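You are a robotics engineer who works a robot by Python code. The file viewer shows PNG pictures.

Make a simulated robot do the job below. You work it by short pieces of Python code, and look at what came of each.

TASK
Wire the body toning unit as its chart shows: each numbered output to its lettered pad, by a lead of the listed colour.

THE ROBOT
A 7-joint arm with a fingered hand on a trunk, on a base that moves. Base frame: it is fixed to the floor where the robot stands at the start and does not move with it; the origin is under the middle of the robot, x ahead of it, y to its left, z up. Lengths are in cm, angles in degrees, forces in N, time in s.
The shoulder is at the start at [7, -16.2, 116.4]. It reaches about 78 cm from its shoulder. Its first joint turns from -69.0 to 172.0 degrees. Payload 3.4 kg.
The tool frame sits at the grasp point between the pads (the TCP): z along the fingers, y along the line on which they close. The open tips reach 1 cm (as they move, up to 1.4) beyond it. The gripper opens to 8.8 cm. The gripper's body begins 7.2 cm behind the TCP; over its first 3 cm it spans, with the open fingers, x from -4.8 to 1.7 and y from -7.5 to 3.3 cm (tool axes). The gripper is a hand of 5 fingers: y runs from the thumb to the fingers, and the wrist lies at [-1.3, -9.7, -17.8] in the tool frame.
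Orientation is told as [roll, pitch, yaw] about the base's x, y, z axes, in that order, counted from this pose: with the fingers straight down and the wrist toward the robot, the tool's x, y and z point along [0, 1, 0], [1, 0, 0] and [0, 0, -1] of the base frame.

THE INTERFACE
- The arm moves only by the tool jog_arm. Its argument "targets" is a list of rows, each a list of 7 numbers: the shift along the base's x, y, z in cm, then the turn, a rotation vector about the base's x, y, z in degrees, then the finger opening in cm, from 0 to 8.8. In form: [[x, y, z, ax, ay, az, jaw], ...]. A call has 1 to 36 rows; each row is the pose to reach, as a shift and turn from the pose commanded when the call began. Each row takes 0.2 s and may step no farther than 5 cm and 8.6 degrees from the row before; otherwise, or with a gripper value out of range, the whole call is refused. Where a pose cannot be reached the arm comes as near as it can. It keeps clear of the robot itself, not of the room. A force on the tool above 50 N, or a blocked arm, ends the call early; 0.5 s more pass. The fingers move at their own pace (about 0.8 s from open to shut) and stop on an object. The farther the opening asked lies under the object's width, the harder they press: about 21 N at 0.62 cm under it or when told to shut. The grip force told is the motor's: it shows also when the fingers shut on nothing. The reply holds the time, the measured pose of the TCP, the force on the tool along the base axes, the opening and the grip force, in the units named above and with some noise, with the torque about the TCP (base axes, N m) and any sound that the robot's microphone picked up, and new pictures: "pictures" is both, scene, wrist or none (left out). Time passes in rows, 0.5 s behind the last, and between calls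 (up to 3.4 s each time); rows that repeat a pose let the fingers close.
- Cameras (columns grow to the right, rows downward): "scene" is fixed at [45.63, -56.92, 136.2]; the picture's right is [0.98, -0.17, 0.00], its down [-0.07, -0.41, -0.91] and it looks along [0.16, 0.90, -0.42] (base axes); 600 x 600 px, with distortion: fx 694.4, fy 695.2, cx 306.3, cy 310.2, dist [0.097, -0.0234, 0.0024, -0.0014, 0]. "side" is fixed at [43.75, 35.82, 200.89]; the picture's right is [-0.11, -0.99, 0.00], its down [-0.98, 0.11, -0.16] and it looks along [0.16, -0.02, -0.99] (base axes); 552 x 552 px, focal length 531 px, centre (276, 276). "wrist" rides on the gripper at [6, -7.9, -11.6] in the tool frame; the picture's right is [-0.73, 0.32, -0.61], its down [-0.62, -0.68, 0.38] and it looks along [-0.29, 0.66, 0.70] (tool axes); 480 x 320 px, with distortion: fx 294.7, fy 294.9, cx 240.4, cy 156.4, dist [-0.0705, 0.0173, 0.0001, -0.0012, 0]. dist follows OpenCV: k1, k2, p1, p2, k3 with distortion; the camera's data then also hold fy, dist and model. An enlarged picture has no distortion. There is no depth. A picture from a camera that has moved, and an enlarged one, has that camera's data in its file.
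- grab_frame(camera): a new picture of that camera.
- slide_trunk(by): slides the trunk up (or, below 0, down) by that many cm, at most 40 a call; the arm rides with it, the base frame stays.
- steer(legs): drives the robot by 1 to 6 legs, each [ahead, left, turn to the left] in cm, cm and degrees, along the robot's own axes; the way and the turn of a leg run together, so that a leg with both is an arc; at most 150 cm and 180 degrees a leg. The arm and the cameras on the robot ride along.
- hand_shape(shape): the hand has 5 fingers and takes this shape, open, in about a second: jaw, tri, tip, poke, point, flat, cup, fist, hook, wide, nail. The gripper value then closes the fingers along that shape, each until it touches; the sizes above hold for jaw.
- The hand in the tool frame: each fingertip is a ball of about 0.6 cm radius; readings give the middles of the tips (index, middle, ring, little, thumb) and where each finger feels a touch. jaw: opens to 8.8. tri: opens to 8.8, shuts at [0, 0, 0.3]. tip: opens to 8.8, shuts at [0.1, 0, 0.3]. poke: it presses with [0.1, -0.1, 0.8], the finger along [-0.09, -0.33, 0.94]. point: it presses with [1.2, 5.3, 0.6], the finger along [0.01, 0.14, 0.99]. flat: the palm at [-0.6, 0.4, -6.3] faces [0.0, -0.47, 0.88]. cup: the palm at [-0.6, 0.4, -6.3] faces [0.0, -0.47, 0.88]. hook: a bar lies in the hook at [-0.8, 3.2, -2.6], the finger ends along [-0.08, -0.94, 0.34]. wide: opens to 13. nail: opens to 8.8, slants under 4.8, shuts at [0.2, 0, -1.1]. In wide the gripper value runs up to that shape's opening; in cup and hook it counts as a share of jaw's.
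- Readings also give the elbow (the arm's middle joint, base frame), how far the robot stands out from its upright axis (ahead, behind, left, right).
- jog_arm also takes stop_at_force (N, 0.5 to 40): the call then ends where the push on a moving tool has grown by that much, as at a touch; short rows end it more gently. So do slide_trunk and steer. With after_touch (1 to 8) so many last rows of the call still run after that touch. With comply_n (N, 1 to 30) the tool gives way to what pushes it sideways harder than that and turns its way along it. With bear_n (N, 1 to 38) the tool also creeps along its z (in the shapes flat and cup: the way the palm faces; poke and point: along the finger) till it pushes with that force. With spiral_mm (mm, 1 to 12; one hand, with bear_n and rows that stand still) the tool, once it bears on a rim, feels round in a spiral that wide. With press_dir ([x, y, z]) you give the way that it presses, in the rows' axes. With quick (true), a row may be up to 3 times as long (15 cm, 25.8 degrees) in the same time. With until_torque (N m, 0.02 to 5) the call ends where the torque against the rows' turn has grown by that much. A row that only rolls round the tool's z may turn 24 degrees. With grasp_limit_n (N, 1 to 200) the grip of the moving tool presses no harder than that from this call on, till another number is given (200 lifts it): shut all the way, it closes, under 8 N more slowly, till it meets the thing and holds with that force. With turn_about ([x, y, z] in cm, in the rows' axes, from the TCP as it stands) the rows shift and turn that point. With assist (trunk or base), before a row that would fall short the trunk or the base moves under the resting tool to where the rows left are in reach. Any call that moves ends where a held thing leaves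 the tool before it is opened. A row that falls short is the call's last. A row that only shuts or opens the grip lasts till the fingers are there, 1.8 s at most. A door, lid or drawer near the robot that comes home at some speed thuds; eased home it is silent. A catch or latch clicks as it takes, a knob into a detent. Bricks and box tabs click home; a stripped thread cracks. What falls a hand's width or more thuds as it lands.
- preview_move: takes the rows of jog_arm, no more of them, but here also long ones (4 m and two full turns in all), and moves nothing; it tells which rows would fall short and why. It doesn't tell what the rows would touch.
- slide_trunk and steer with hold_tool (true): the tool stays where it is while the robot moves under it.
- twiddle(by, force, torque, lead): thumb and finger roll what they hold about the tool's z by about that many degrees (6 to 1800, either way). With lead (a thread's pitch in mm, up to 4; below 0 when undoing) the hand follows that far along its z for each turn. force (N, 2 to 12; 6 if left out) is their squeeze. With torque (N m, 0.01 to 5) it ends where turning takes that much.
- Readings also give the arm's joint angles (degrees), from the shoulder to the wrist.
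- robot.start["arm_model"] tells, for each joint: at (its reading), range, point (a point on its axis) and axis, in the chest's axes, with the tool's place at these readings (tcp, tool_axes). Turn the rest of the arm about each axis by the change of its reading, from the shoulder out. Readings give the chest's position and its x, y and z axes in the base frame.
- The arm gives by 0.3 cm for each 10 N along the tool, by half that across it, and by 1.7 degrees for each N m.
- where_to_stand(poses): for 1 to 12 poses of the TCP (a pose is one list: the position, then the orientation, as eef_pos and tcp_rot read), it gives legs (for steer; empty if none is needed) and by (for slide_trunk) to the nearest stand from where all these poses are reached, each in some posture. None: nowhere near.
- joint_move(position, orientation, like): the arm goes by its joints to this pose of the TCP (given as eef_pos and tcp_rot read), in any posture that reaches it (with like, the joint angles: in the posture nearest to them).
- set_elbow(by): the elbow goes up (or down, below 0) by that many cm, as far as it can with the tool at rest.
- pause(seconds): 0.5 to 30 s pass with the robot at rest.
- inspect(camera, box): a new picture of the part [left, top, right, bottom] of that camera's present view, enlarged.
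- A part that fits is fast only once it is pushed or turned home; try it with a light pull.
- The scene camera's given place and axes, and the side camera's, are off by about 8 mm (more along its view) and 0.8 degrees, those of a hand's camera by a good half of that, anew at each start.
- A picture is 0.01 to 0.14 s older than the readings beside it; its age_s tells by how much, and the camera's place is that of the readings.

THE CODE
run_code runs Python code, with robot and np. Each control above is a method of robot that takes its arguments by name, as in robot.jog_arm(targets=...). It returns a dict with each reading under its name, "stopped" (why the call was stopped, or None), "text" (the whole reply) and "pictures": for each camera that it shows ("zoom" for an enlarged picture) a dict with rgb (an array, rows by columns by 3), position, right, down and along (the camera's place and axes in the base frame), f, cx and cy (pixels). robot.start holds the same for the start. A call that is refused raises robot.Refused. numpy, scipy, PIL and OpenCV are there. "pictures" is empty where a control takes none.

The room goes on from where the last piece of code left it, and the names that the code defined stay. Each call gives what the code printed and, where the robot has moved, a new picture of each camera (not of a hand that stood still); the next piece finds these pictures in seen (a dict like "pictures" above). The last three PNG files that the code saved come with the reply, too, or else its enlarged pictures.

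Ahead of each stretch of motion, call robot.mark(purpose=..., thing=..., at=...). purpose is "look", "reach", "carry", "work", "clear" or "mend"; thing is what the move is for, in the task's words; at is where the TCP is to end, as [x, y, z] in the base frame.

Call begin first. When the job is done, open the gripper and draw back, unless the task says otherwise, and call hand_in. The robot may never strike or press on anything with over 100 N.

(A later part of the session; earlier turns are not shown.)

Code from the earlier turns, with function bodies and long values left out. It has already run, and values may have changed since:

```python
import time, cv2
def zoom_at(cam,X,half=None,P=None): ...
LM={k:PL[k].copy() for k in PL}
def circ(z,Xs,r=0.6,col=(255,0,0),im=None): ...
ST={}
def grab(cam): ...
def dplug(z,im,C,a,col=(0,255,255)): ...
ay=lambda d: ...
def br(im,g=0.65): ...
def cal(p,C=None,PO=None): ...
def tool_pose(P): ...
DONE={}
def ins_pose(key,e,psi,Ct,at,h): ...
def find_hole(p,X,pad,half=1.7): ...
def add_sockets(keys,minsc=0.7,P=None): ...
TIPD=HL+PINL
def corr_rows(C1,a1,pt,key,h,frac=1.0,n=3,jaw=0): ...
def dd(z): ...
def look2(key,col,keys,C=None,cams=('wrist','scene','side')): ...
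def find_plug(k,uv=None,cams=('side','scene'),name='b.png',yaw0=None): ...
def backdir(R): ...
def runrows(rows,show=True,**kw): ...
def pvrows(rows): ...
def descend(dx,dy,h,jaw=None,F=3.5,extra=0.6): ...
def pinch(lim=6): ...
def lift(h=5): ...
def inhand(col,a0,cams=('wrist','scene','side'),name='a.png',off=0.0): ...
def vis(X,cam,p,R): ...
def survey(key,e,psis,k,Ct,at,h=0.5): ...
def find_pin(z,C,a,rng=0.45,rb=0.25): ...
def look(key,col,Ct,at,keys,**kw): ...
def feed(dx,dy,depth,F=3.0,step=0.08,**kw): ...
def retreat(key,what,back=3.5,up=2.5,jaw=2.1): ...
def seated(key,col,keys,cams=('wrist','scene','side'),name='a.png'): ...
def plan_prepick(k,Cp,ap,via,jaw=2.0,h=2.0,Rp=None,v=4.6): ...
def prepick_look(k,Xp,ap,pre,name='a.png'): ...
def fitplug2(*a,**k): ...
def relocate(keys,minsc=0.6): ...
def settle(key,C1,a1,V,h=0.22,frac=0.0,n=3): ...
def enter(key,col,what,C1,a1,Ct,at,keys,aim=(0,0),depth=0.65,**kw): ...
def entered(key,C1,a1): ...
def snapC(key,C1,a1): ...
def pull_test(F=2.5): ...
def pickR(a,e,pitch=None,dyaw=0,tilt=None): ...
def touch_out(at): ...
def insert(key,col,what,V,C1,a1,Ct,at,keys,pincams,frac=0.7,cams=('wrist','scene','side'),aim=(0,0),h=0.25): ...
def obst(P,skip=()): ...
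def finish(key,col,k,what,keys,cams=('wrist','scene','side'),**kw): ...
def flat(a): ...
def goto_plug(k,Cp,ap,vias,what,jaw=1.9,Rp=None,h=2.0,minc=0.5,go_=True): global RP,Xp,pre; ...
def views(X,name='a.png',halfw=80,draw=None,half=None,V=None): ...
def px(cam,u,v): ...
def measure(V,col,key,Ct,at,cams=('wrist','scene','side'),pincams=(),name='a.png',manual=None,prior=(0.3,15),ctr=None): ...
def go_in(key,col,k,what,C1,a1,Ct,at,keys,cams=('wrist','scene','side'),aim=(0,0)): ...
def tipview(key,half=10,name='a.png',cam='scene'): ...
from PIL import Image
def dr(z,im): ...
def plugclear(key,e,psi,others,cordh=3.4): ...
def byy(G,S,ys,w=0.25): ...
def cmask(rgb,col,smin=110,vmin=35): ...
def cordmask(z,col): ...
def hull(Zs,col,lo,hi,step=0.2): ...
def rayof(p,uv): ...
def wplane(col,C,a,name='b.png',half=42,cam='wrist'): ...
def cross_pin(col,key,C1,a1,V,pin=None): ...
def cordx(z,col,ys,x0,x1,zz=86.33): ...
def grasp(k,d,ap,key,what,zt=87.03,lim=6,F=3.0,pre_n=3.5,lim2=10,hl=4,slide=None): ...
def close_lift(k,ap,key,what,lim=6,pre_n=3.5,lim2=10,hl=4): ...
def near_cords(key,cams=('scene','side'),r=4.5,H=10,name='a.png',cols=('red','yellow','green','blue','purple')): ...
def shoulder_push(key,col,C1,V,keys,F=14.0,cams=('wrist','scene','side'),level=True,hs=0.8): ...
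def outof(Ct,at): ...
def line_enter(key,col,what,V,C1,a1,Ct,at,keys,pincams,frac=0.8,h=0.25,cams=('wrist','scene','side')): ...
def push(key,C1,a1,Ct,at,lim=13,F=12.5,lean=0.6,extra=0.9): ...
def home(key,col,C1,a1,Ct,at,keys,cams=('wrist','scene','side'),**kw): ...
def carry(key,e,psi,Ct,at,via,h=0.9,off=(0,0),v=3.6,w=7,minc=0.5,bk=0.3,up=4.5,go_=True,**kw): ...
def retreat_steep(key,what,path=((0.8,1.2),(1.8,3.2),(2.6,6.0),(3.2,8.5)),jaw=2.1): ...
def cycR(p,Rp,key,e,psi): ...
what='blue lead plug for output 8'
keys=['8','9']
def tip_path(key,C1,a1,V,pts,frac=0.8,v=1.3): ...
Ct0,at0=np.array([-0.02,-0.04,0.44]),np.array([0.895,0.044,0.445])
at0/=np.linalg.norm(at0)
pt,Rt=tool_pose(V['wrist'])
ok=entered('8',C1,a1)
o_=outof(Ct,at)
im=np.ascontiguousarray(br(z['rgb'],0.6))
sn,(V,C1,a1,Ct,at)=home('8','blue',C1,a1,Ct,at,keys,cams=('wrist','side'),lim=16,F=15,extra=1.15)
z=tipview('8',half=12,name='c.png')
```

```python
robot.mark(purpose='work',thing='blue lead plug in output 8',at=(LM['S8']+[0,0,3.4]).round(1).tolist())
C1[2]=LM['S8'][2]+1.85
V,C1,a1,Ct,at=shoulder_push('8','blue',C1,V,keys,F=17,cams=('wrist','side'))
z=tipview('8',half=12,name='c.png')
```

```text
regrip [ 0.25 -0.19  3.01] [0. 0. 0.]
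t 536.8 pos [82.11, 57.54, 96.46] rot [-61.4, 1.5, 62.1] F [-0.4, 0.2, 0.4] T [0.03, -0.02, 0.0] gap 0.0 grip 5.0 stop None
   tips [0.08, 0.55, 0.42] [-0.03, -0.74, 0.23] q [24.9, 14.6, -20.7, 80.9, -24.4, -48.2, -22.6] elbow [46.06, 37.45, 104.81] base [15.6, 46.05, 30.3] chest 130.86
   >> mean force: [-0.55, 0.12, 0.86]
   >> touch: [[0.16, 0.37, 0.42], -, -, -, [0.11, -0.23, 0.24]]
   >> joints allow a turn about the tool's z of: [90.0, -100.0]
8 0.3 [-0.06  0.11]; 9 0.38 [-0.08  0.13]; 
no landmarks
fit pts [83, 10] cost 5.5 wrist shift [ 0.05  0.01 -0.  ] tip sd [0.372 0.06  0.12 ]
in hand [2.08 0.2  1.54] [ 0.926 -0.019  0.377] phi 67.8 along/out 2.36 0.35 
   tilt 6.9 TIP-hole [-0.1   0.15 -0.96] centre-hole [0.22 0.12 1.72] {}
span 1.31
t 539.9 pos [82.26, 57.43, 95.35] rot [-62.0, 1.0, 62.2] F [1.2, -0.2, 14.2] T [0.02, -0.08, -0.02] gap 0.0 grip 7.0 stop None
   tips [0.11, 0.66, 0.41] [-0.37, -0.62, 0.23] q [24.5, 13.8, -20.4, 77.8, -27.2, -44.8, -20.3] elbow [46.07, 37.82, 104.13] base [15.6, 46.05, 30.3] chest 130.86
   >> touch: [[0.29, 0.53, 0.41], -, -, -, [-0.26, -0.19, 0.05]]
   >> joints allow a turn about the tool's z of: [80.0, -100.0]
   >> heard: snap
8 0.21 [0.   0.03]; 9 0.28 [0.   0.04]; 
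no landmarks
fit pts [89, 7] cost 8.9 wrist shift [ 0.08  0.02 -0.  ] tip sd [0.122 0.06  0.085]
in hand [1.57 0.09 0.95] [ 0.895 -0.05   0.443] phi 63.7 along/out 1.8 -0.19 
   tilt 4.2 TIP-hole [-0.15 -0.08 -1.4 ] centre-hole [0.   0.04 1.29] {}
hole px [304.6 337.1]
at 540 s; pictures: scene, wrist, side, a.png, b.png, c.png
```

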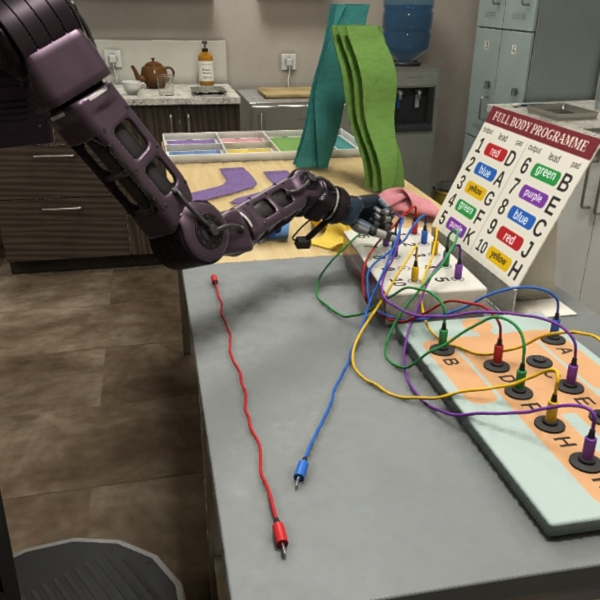

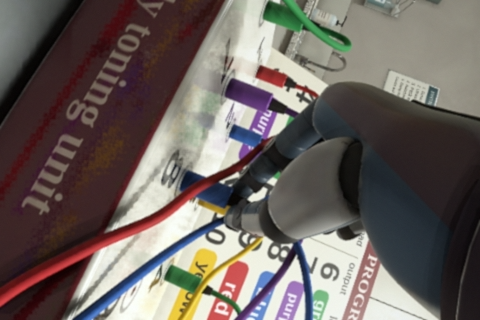

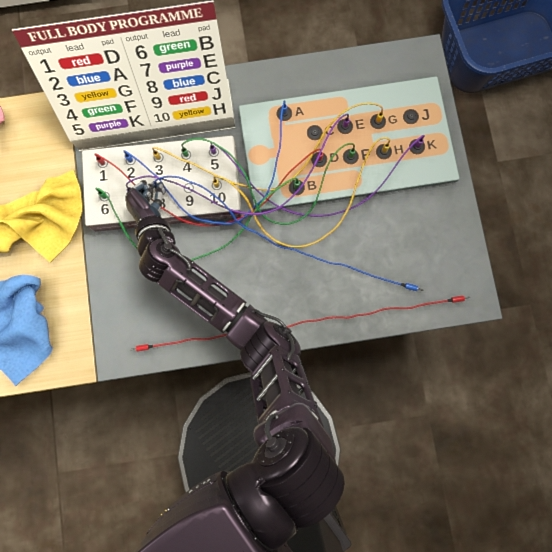

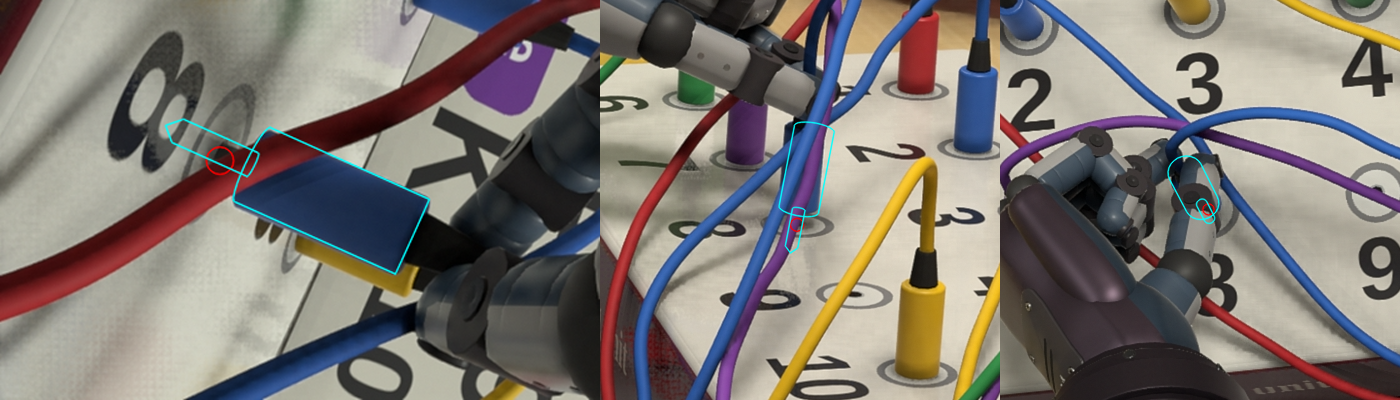

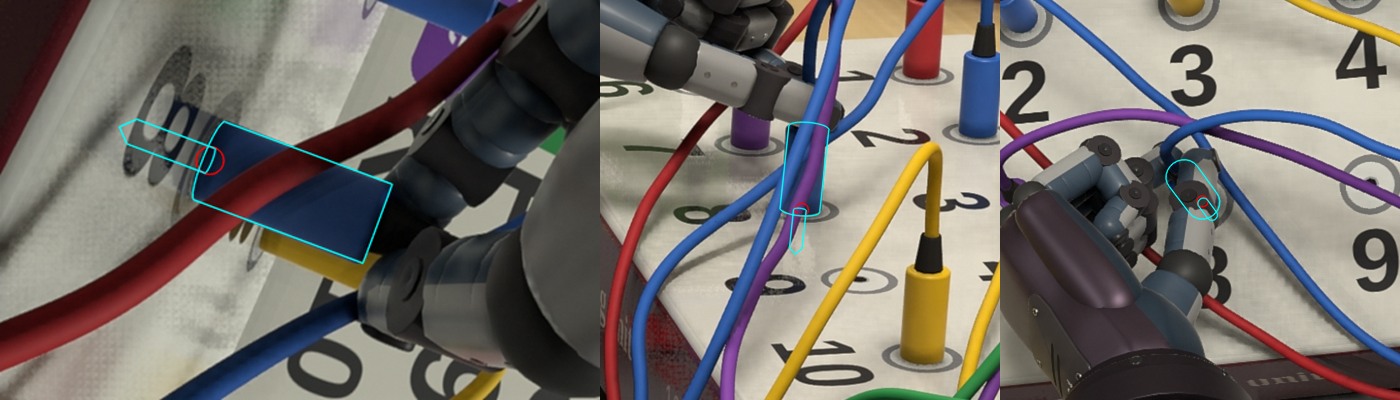

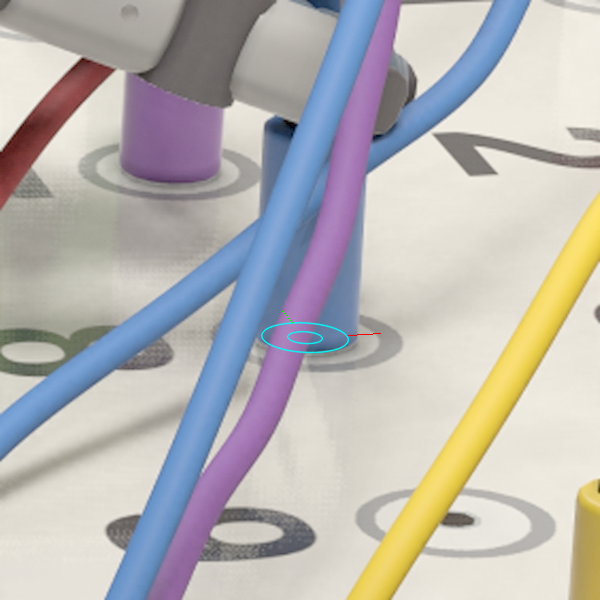

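```python
pull_test();retreat_steep('8',what,path=((1.5,0.5),(3.2,2.0),(4.6,4.6),(5.4,7.2)))
C,a=seated('8','blue',['9'],name='c.png',cams=('wrist','side'))
if abs(C[2]-LM['S8'][2]-1.33)<0.15:DONE['8']='B1'
Cp,ap=find_plug('B1R',uv=(413,287),name='b.png',yaw0=-115); ap=flat(ap)
S=LM['SC'];Z=[zoom_at(c,S+[0,0,3],half=60,P=cal(grab(c))) for c in ('scene','side')]
for col in ('red','yellow','purple','green','blue'):
    G=hull(Z,col,S+[-10,-6,-0.3],S+[5,6,10],0.12);print(col);byy(G,S,np.arange(-5,5.1,2),w=0.13)
Image.fromarray(np.hstack([cv2.resize(z['rgb'],(600,600)) for z in Z])).save('a.png')
```

```text
pull: F [1.5, -2.5, -0.3] pos [82.18, 57.35, 95.93]  []
clearance [(1.49, 'plug7', 'iPIP', 0), (2.83, 'unit', 'tTip', 0), (5.74, 'plug3', 'iTip', 0), (6.81, 'plug6', 'iPIP', 1)]
9 0.92 [-0.03  0.02]; 
wrist offset [-0.01 -0.02 -0.01 -0.    0.   -0.  ] cost 0.0
fit pts [73, 58] cost 13.9 wrist shift [ 0.04 -0.01  0.01] tip sd [0.075 0.03  0.068]
SEATED? 8 centre-hole [-0.02  0.04  1.21] tilt 1.3
fit blue [56.5   6.06 86.65] [-0.366 -0.93  -0.019] pts [102, 99] cost/pt 0.61
B1R [56.5   6.06 86.65] yaw -111.5 was [56.1  -5.24 86.92]
red
  dy 1.0 [([-5.3, 1.0], 74), ([-5.9, 3.2], 20), ([-8.6, 7.9], 14), ([-7.2, 6.6], 12), ([-6.8, 5.8], 5)]
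  dy 3.0 [([-8.4, 7.2], 28)]
yellow
  dy -5.0 [([-0.5, 0.7], 2), ([0.1, 6.2], 1)]
  dy -3.0 [([0.5, -0.2], 30), ([-1.0, 5.2], 60), ([-0.5, 3.5], 2)]
  dy -1.0 [([-2.7, 2.9], 45)]
  dy 1.0 [([-4.9, 0.9], 14), ([-5.3, 2.0], 1), ([-2.6, 1.5], 1)]
  dy 3.0 [([-7.4, -0.3], 12)]
  dy 5.0 [([3.4, 0.9], 2)]
purple
  dy -5.0 [([1.3, 1.5], 3), ([-3.4, 8.5], 2), ([-0.8, 7.3], 28)]
  dy -3.0 [([-2.9, 7.8], 37)]
  dy -1.0 [([-5.8, 7.7], 32)]
  dy 1.0 [([-9.1, 7.2], 29)]
green
  dy -5.0 [([-7.2, 8.0], 33), ([-5.3, 2.5], 20), ([-4.9, 0.5], 53)]
  dy -3.0 [([-8.5, 8.2], 32)]
blue
at 544 s; pictures: scene, wrist, side, c.png, b.png, a.png
```

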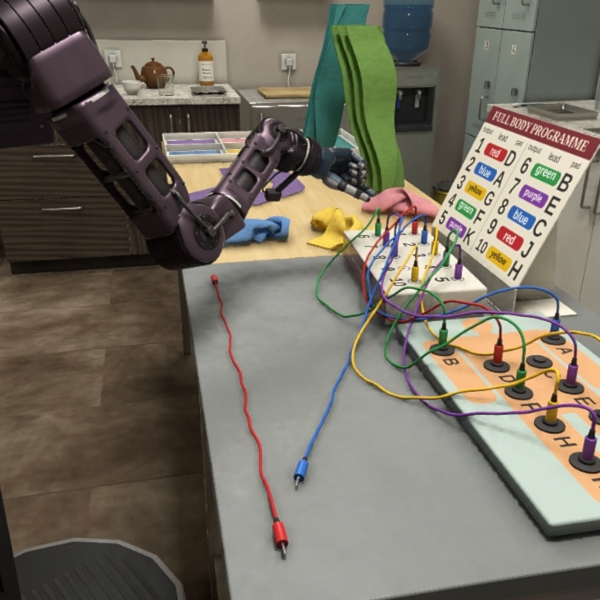

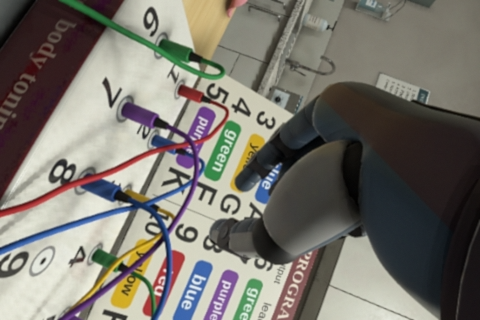

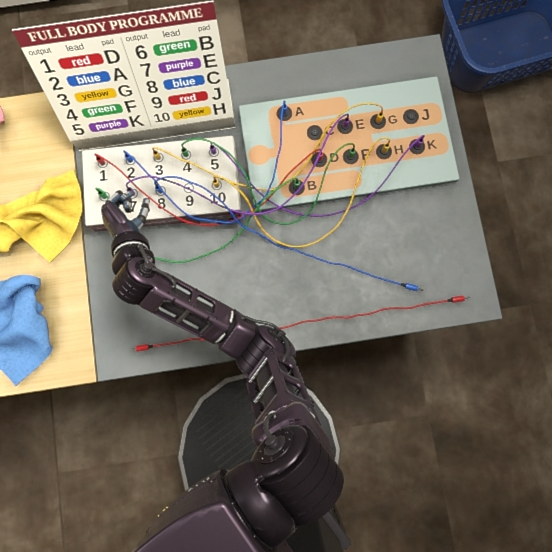

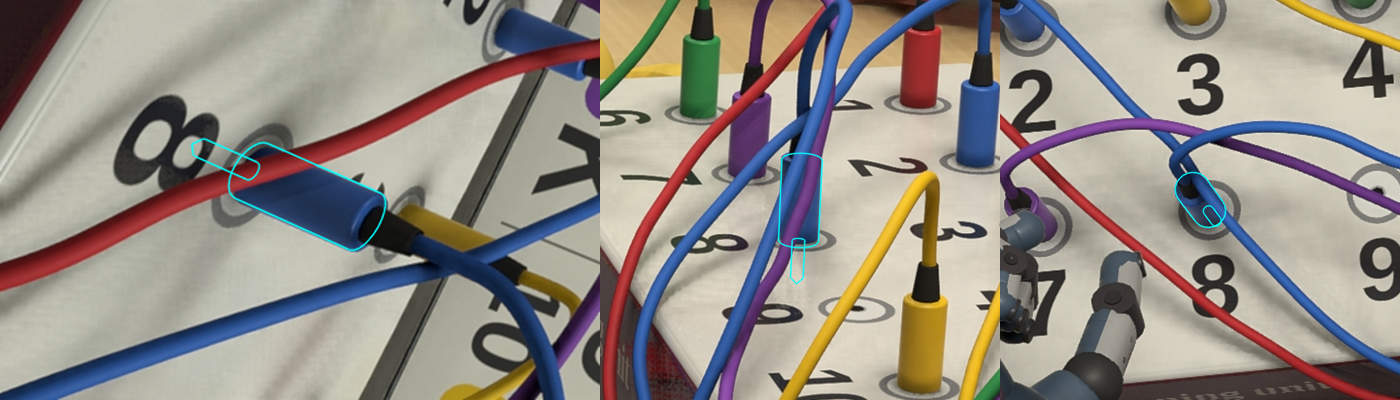

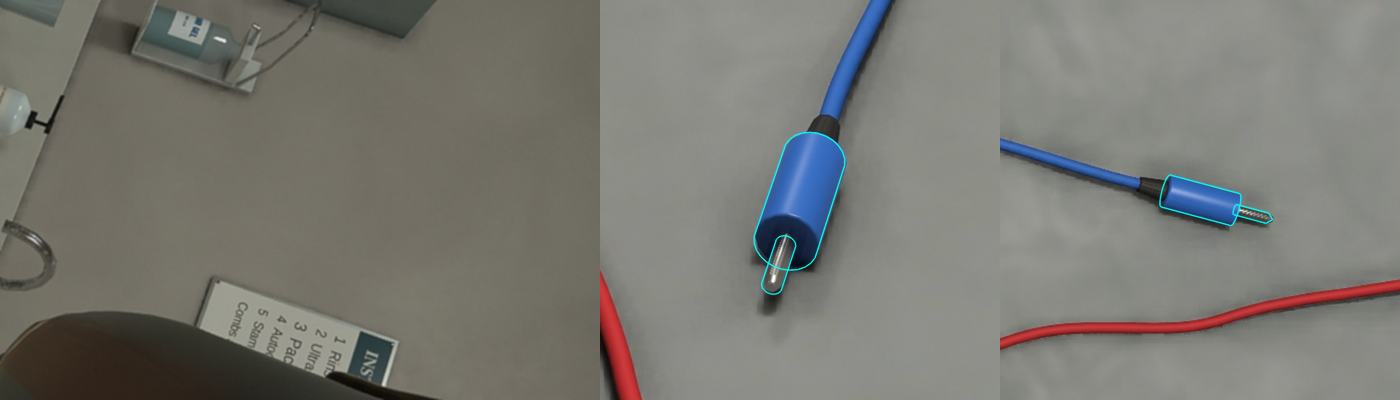

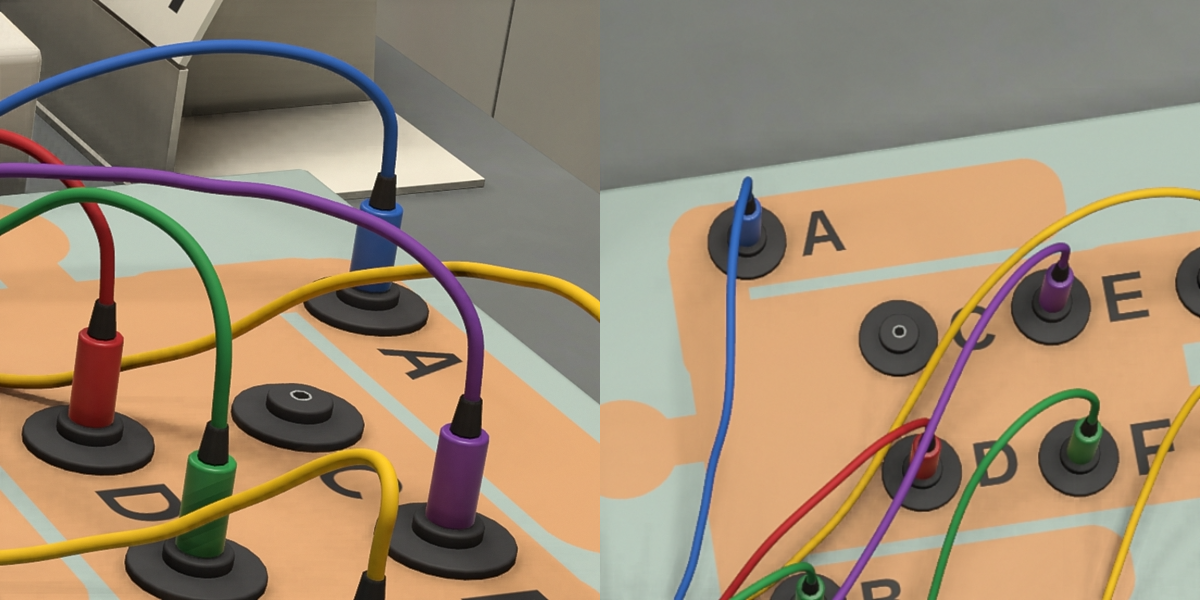

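```python
import inspect as _i
what='blue lead plug for pad C'
V=views(np.array([75,35,90.]),name=None)
for vias in ([[((74,44,103.5),0.1),((66,18,100),0.6)]],[[((70,38,103.5),0.3),((62,18,99),0.75)]]):
    goto_plug('B1R',Cp,ap,vias,what,go_=False)
Image.fromarray(V['side']['rgb']).resize((1104,1104),Image.LANCZOS).save('a.png')
Image.fromarray(V['scene']['rgb']).resize((1200,1200),Image.LANCZOS).save('b.png')
```

```text
clearance [(2.0, 'table', 'tTip', 16), (7.82, 'plug8', 'iTip', 0), (8.04, 'R1R', 'tTip', 16), (9.14, 'plug10', 'iTip', 2)]
via [((74, 44, 103.5), 0.1), ((66, 18, 100), 0.6)] 17 rows; at pick [(0.69, 'table', 'iDIP'), (9.0, 'R1L', 'iTip'), (9.0, 'R1R', 'iTip')]
clearance [(2.0, 'table', 'tTip', 15), (8.04, 'R1R', 'tTip', 15), (8.06, 'plug8', 'iTip', 0), (10.11, 'plug7', 'iDIP', 0)]
via [((70, 38, 103.5), 0.3), ((62, 18, 99), 0.75)] 16 rows; at pick [(0.69, 'table', 'iDIP'), (9.0, 'R1L', 'iTip'), (9.0, 'R1R', 'iTip')]
at 544 s; pictures: scene, wrist, side, a.png, b.png
```

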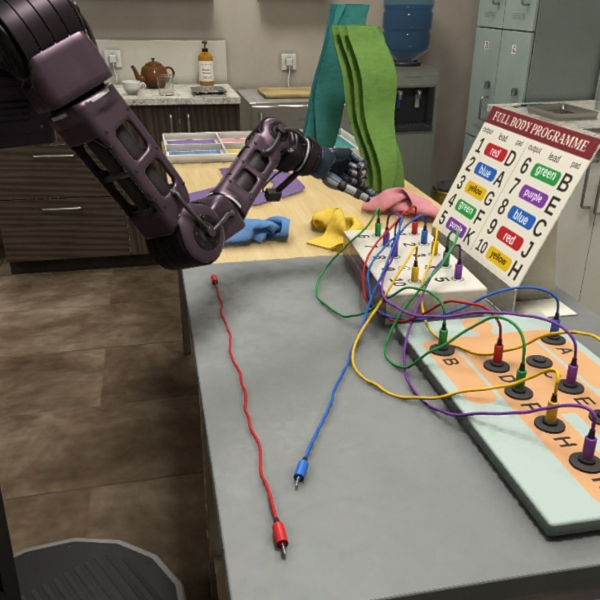

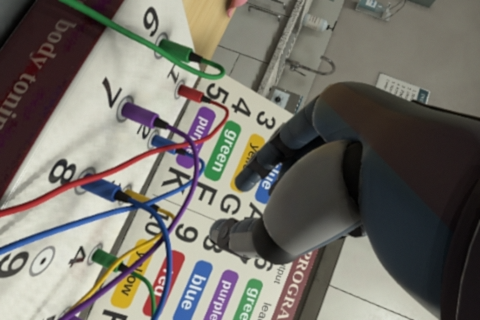

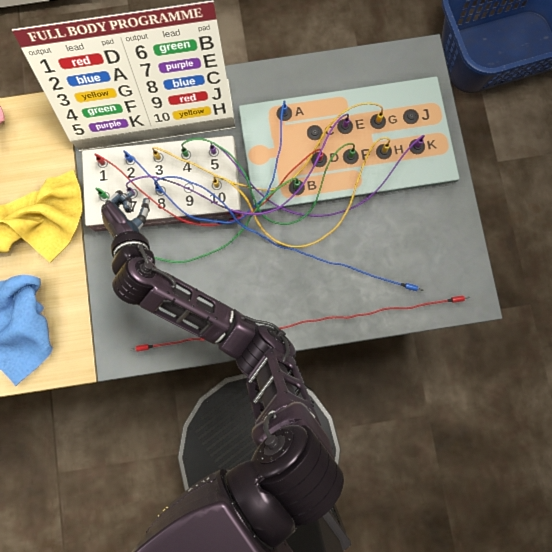

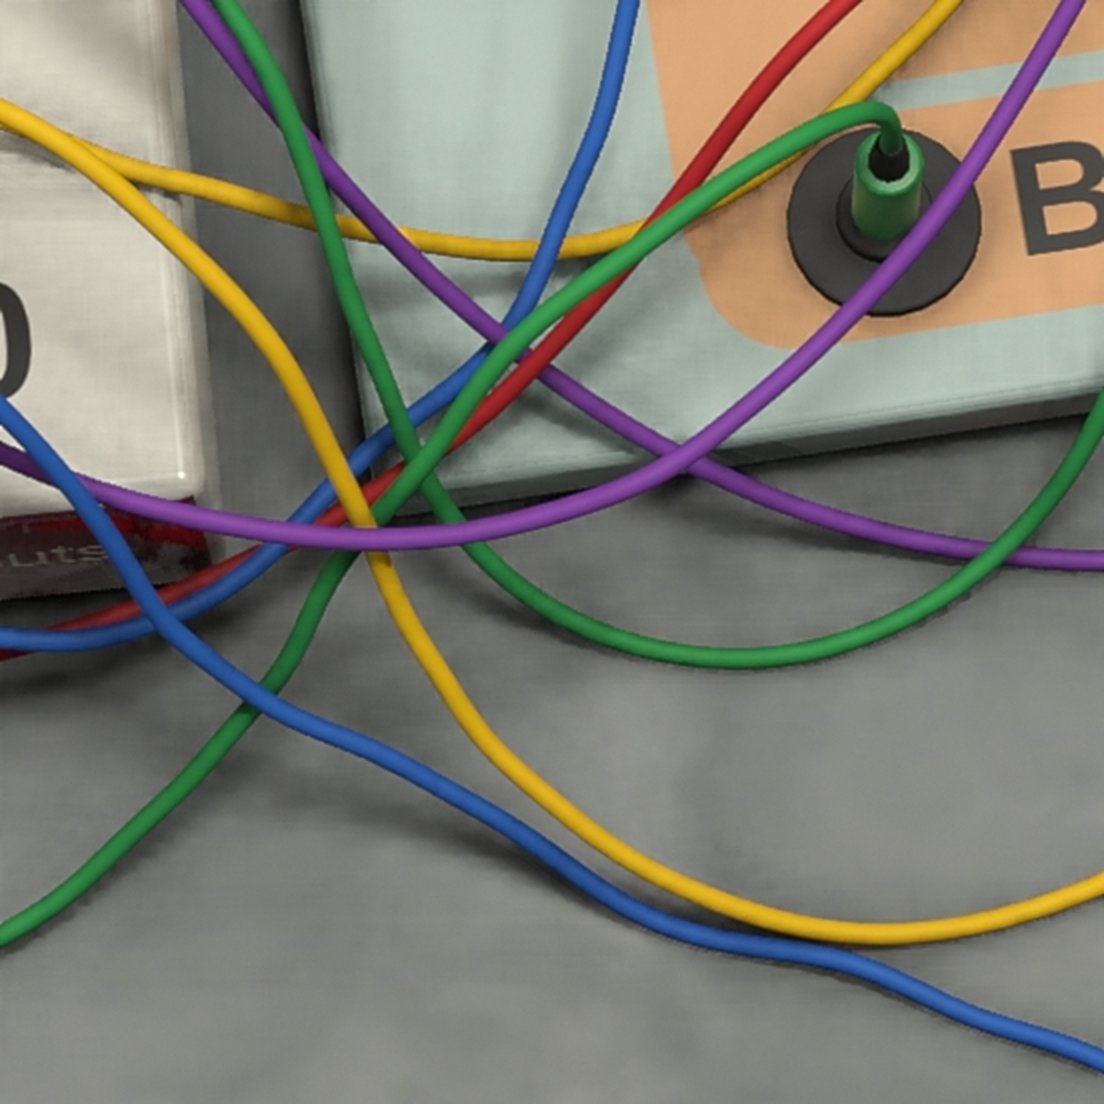

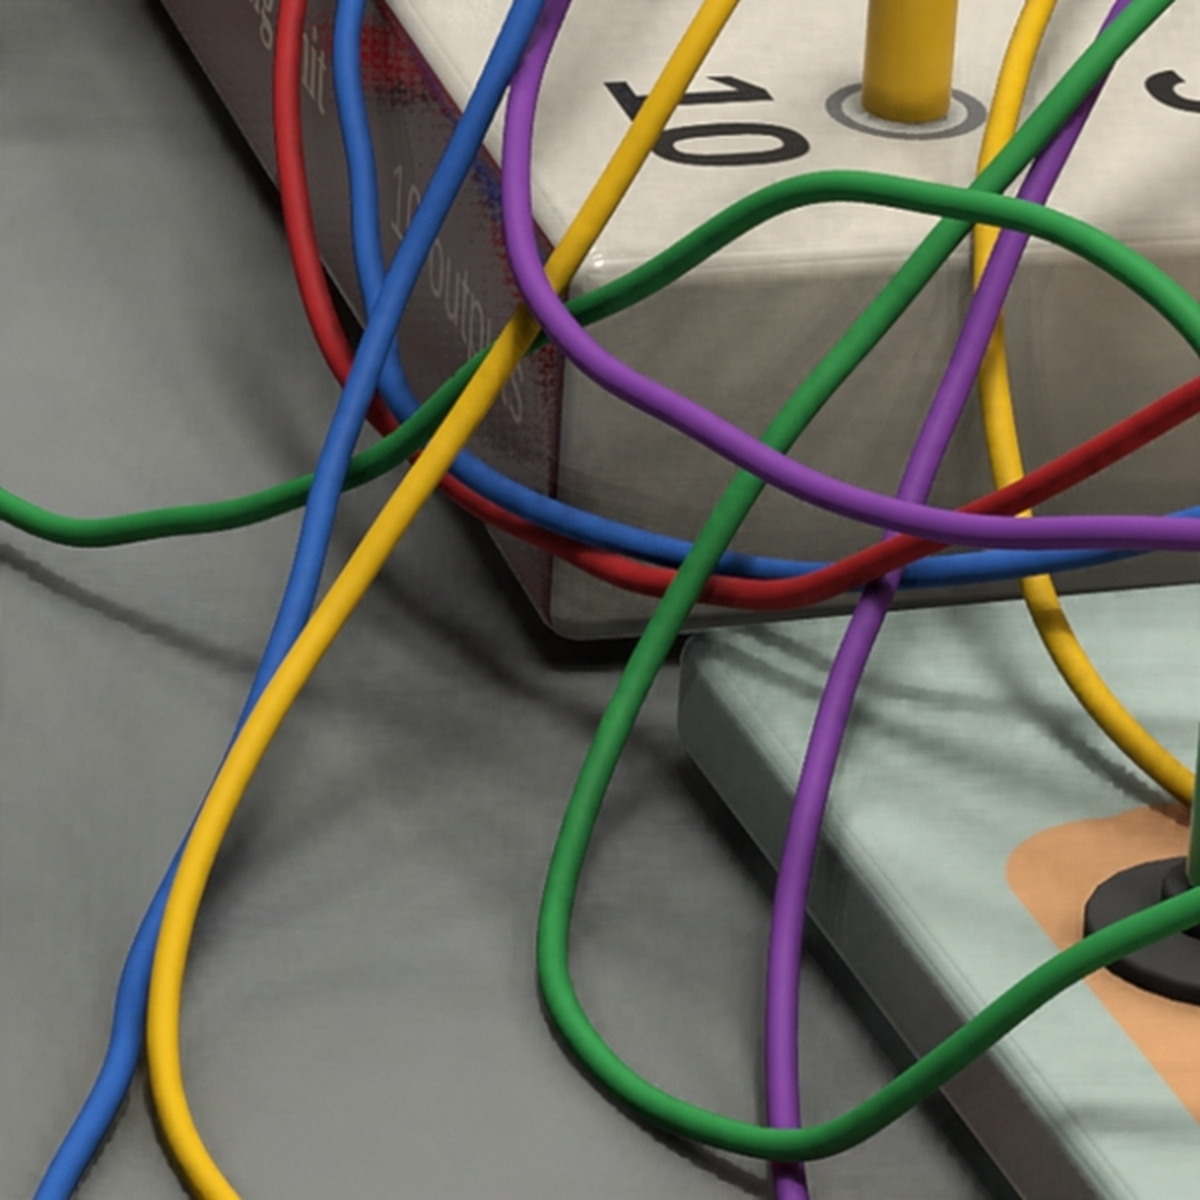

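```python
d=goto_plug('B1R',Cp,ap,[[((70,38,103.5),0.3),((62,18,99),0.75)]],what)
```

```text
clearance [(2.0, 'table', 'tTip', 15), (8.04, 'R1R', 'tTip', 15), (8.06, 'plug8', 'iTip', 0), (10.11, 'plug7', 'iDIP', 0)]
via [((70, 38, 103.5), 0.3), ((62, 18, 99), 0.75)] 16 rows; at pick [(0.69, 'table', 'iDIP'), (9.0, 'R1L', 'iTip'), (9.0, 'R1R', 'iTip')]
t 548.7 pos [56.8, 6.6, 89.16] rot [-52.1, -0.7, -21.2] F [-0.7, -0.2, 0.0] T [0.0, 0.01, 0.05] gap 1.92 grip 0.0 stop None
   tips [-0.01, 1.57, 0.31] [0.02, -1.71, 0.17] q [-18.0, 8.0, 41.5, 104.0, -38.1, -67.2, 5.8] elbow [26.47, 26.6, 101.12] base [15.6, 46.05, 30.3] chest 130.88
   >> joints allow a turn about the tool's z of: [120.0, -120.0]
cam tool [56.77  6.43 89.06] reading [56.8   6.6  89.16] to go [-0.22 -0.26  0.04]
at 549 s; pictures: scene, wrist, side, a.png
```

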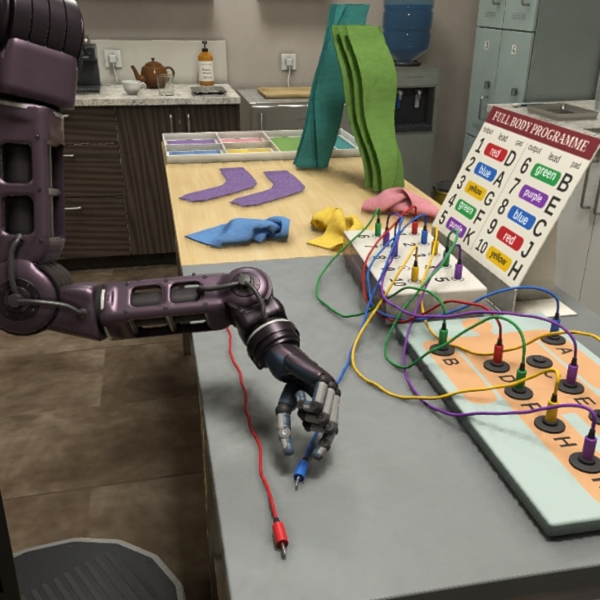

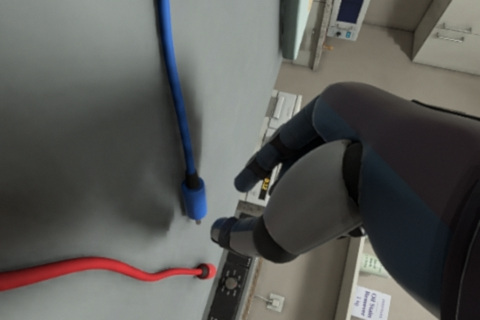

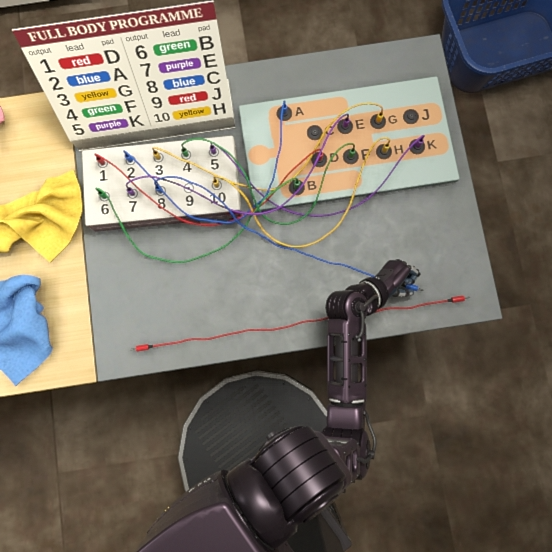

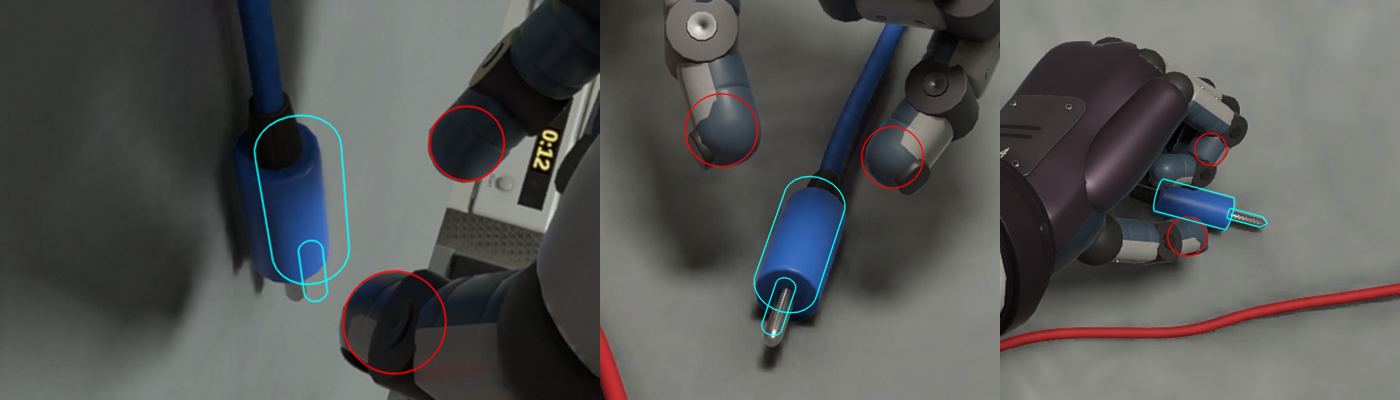

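```python
o=grasp('B1R',d,ap,'C',what,zt=86.9,lim2=8)
if o: Ct,at=o; print(Ct,at,outof(Ct,at)); survey('C','R',[-50,-55,-60,-65,-70,-75],'B1R',Ct,at)
```

```text
t 551.7 pos [56.45, 6.2, 86.82] rot [-52.1, -0.7, -21.2] F [-0.2, -0.5, 2.6] T [0.0, 0.01, -0.02] gap 1.91 grip 0.1 stop stopped in row 13: the force on the tool changed by as much as was asked; the commanded pose now lies on the row's line, as far along as the tool got
   tips [-0.01, 1.57, 0.31] [-0.13, -1.56, 0.26] q [-17.8, 7.5, 41.4, 98.9, -40.2, -63.1, 9.4] elbow [26.29, 26.74, 101.32] base [15.6, 46.05, 30.3] chest 130.89
   >> touch: [[0.21, 1.86, 1.1], -, -, -, [0.21, -1.91, 0.95]]
   >> joints allow a turn about the tool's z of: [110.0, -120.0]
   >> stopped in row 13: the force on the tool changed by as much as was asked; the commanded pose now lies on the row's line, as far along as the tool got
t 552.7 pos [56.42, 6.11, 86.9] rot [-52.2, -0.8, -21.6] F [1.6, -0.3, 3.1] T [-0.04, -0.05, 0.01] gap 0.4 grip 6.5 stop None
   tips [0.05, 0.87, 0.42] [0.03, -1.18, 0.24] q [-18.2, 8.1, 40.7, 99.0, -40.0, -64.0, 10.2] elbow [26.28, 26.7, 101.72] base [15.6, 46.05, 30.3] chest 130.87
   >> touch: [[0.12, 0.81, 0.7], -, -, -, [-0.01, -0.76, 0.27]]
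   >> joints allow a turn about the tool's z of: [110.0, -120.0]
span 2.06 touch out 0.24
t 554.1 pos [56.48, 6.25, 90.93] rot [-52.2, -0.8, -21.7] F [1.5, -0.4, -0.5] T [0.0, 0.01, -0.01] gap 0.44 grip 3.6 stop None
   tips [0.05, 0.87, 0.42] [-0.01, -1.12, 0.23] q [-19.9, 9.4, 41.5, 107.6, -35.7, -70.6, 4.7] elbow [25.91, 25.42, 101.83] base [15.6, 46.05, 30.3] chest 130.86
   >> touch: [[0.11, 0.58, 0.36], -, -, -, [0.05, -0.71, 0.29]]
   >> joints allow a turn about the tool's z of: [140.0, -30.0]
touch out 0.1
fit blue [56.35  6.04 90.65] [-0.408 -0.912  0.033] pts [51, 79, 63] cost/pt 1.04
in hand [ 0.04 -0.01  0.36] [-0.638 -0.045  0.769] phi -39.7 along 0.01 out 0.03 span 2.0
[ 0.03797081 -0.01309679  0.35815147] [-0.63772004 -0.04547645  0.7689246 ] 0.03495955606814227
-50 margin 18 scene tip/base -0.02 -0.31 side tip/top -0.3 0.88 [(0.96, 'plugF', 'lMCP'), (1.04, 'plugD', 'then')]
-55 margin 18 scene tip/base 0.38 -0.43 side tip/top -0.17 0.88 [(0.88, 'plugF', 'lMCP'), (1.11, 'plugD', 'then')]
-60 margin 18 scene tip/base 0.5 -0.57 side tip/top -0.07 0.88 [(1.04, 'plugF', 'lMCP'), (1.26, 'plugD', 'then')]
-65 margin 18 scene tip/base 0.52 -0.45 side tip/top -0.2 0.88 [(1.18, 'plugD', 'lDIP'), (1.41, 'plugF', 'lMCP')]
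-70 margin 18 scene tip/base 0.67 -0.08 side tip/top -0.31 0.88 [(0.75, 'plugD', 'lDIP'), (1.91, 'plugF', 'lMCP')]
-75 margin 18 scene tip/base 0.91 0.3 side tip/top -0.41 0.88 [(0.35, 'plugD', 'lDIP'), (1.77, 'padD', 'lDIP')]
at 554 s; pictures: scene, wrist, side, a.png
```

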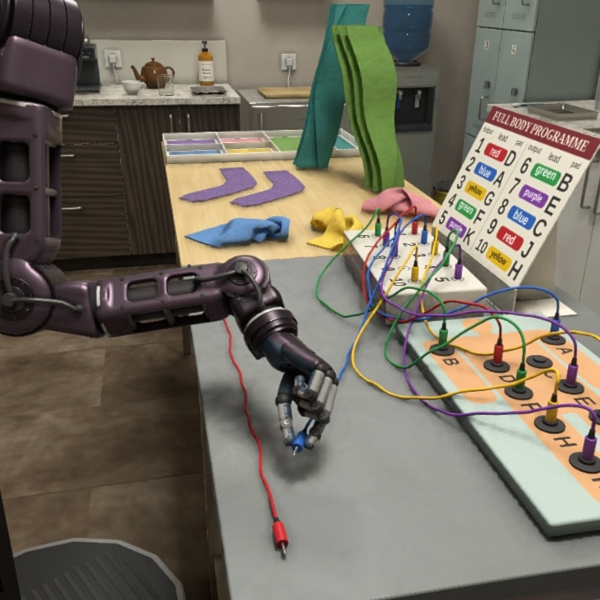

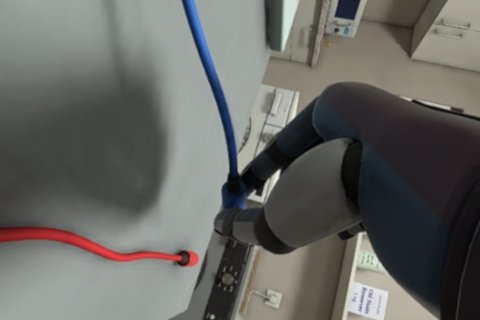

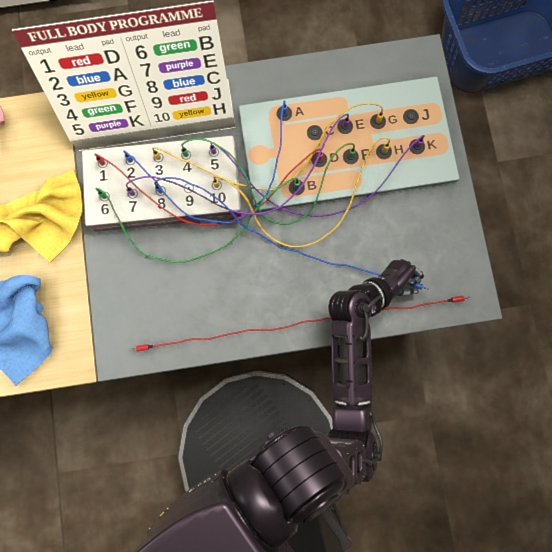

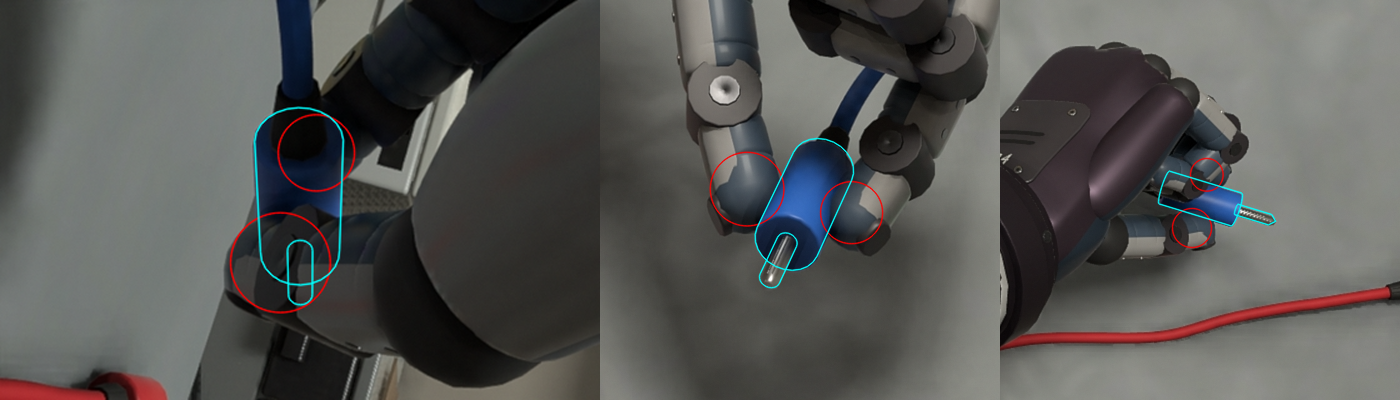

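```python
key='C';col='blue';keys=['C']
ph,Rh=ins_pose('C','R',-67,Ct,at,0.9);print(ph,backdir(Rh))
if carry('C','R',-67,Ct,at,[((66,11,100),0.35),((84,19.5,103.5),0.8)],h=0.9,bk=0.5,up=9):
    V,C1,a1,Ct,at=look(key,col,Ct,at,keys,pincams=('scene',))
```

```text
[93.03485812 22.68097392 93.00493452] [-0.94074214 -0.33912272  0.        ]
clearance [(1.24, 'plugD', 'lDIP', 19), (2.81, 'plugF', 'lMid', 19), (2.99, 'plugE', 'mPIP', 19), (3.89, 'board', 'tTip', 19)]
20 rows ok
t 559.5 pos [93.13, 22.49, 92.81] rot [39.6, -2.8, -67.0] F [0.0, 0.3, -0.3] T [-0.03, 0.02, 0.03] gap 0.43 grip 3.9 stop None
   tips [0.0, 0.98, 0.39] [-0.01, -1.12, 0.23] q [44.9, 16.7, 64.6, 44.9, -39.5, -28.0, 58.8] elbow [53.43, 36.74, 111.45] base [15.6, 46.05, 30.3] chest 130.88
   >> touch: [[-0.03, 0.59, 0.4], -, -, -, [0.02, -0.52, 0.32]]
   >> joints allow a turn about the tool's z of: [30.0, -40.0]
C 0.56 [-0.07 -0.08]; 
no landmarks
fit pts [26, 0, 51] cost 5.4 wrist shift [-0.05 -0.03 -0.02] tip sd [0.252 0.137 0.181]
fit pts [26, 1, 52] cost 8.3 wrist shift [-0.05  0.03 -0.05] tip sd [0.032 0.053 0.053]
in hand [ 0.14 -0.07  0.03] [-0.657  0.002  0.754] phi -41.1 along/out -0.3 -0.08 
   tilt 3.0 TIP-hole [-0.03 -0.39  1.06] centre-hole [-0.02 -0.25  3.75] {'scene': 4.95}
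at 560 s; pictures: scene, wrist, side, a.png
```

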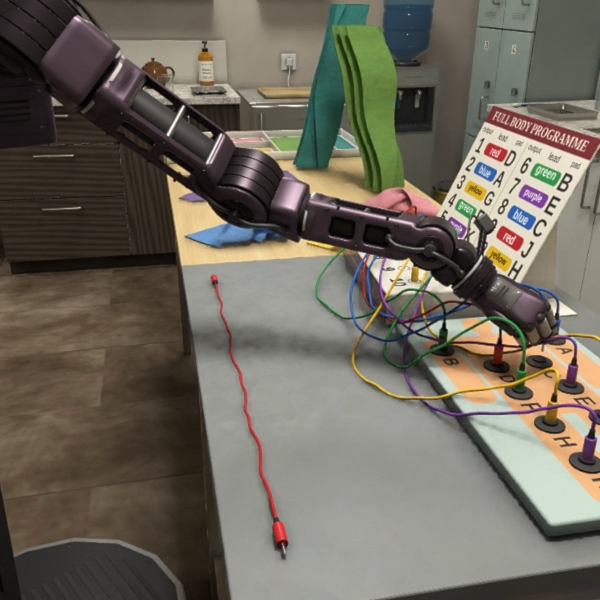

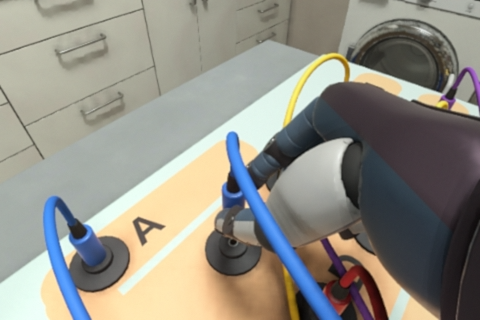

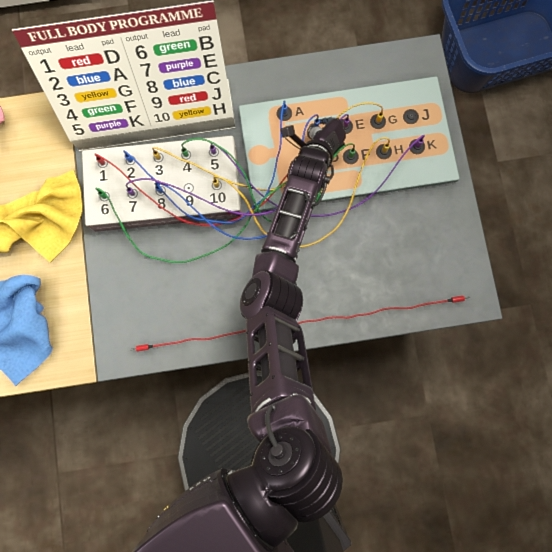

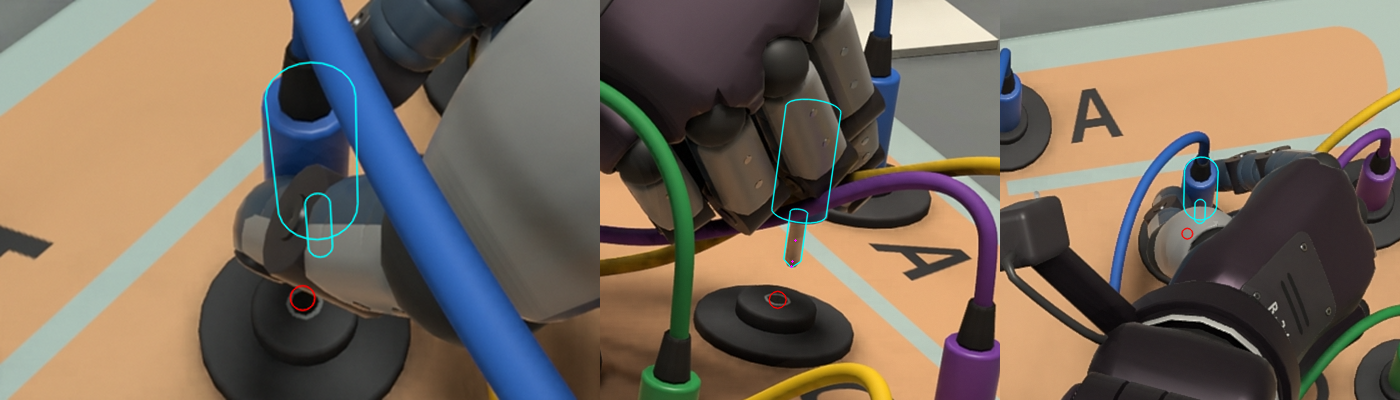

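```python
Ct0,at0=np.array([0.04,-0.01,0.36]),np.array([-0.638,-0.045,0.769])
tipview('C',1.6,'b.png')
```

```text
hole px [275.8 314.2]
at 560 s; pictures: b.png
```

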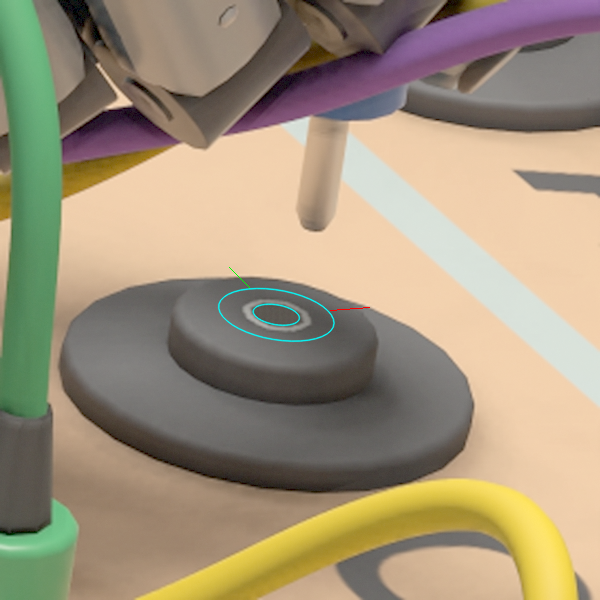

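```python
V=views(ST['p']+ST['R']@(Ct0+at0*1.0),name=None);relocate(keys,0.5)
C1,a1,Ct,at=measure(V,col,key,Ct0,at0,pincams=('scene',),prior=(0.1,2.5),name='a.png')
try: print(cross_pin(col,key,C1,a1,V))
except Exception as e: print(e)
ims=[]
for c in ('wrist','side'):
    z=zoom_at(c,C1,half=35 if c=='wrist' else 14,P=cal(grab(c)));im=np.ascontiguousarray(br(z['rgb'],0.6));circ(z,[LM['SC']],0.2,im=im);dplug(z,im,C1,a1);ims.append(cv2.resize(im,(int(im.shape[1]*600/im.shape[0]),600)))
Image.fromarray(np.hstack(ims)[:,:1450]).save('b.png')
```

```text
C 0.56 [-0.07 -0.08]; 
wrist offset [ 0.09 -0.01  0.04 -0.   -0.01  0.  ] cost 0.3
fit pts [25, 0, 52] cost 6.1 wrist shift [-0.01 -0.05  0.02] tip sd [0.131 0.081 0.083]
fit pts [25, 0, 51] cost 11.1 wrist shift [-0.01  0.   -0.01] tip sd [0.04  0.068 0.053]
in hand [ 0.09 -0.09  0.17] [-0.642 -0.042  0.766] phi -40.0 along/out -0.17 -0.01 
   tilt 0.3 TIP-hole [ 0.05 -0.23  0.9 ] centre-hole [ 0.06 -0.22  3.59] {'scene': 5.13}
index -1 is out of bounds for axis 0 with size 0
at 560 s; pictures: a.png, b.png
```

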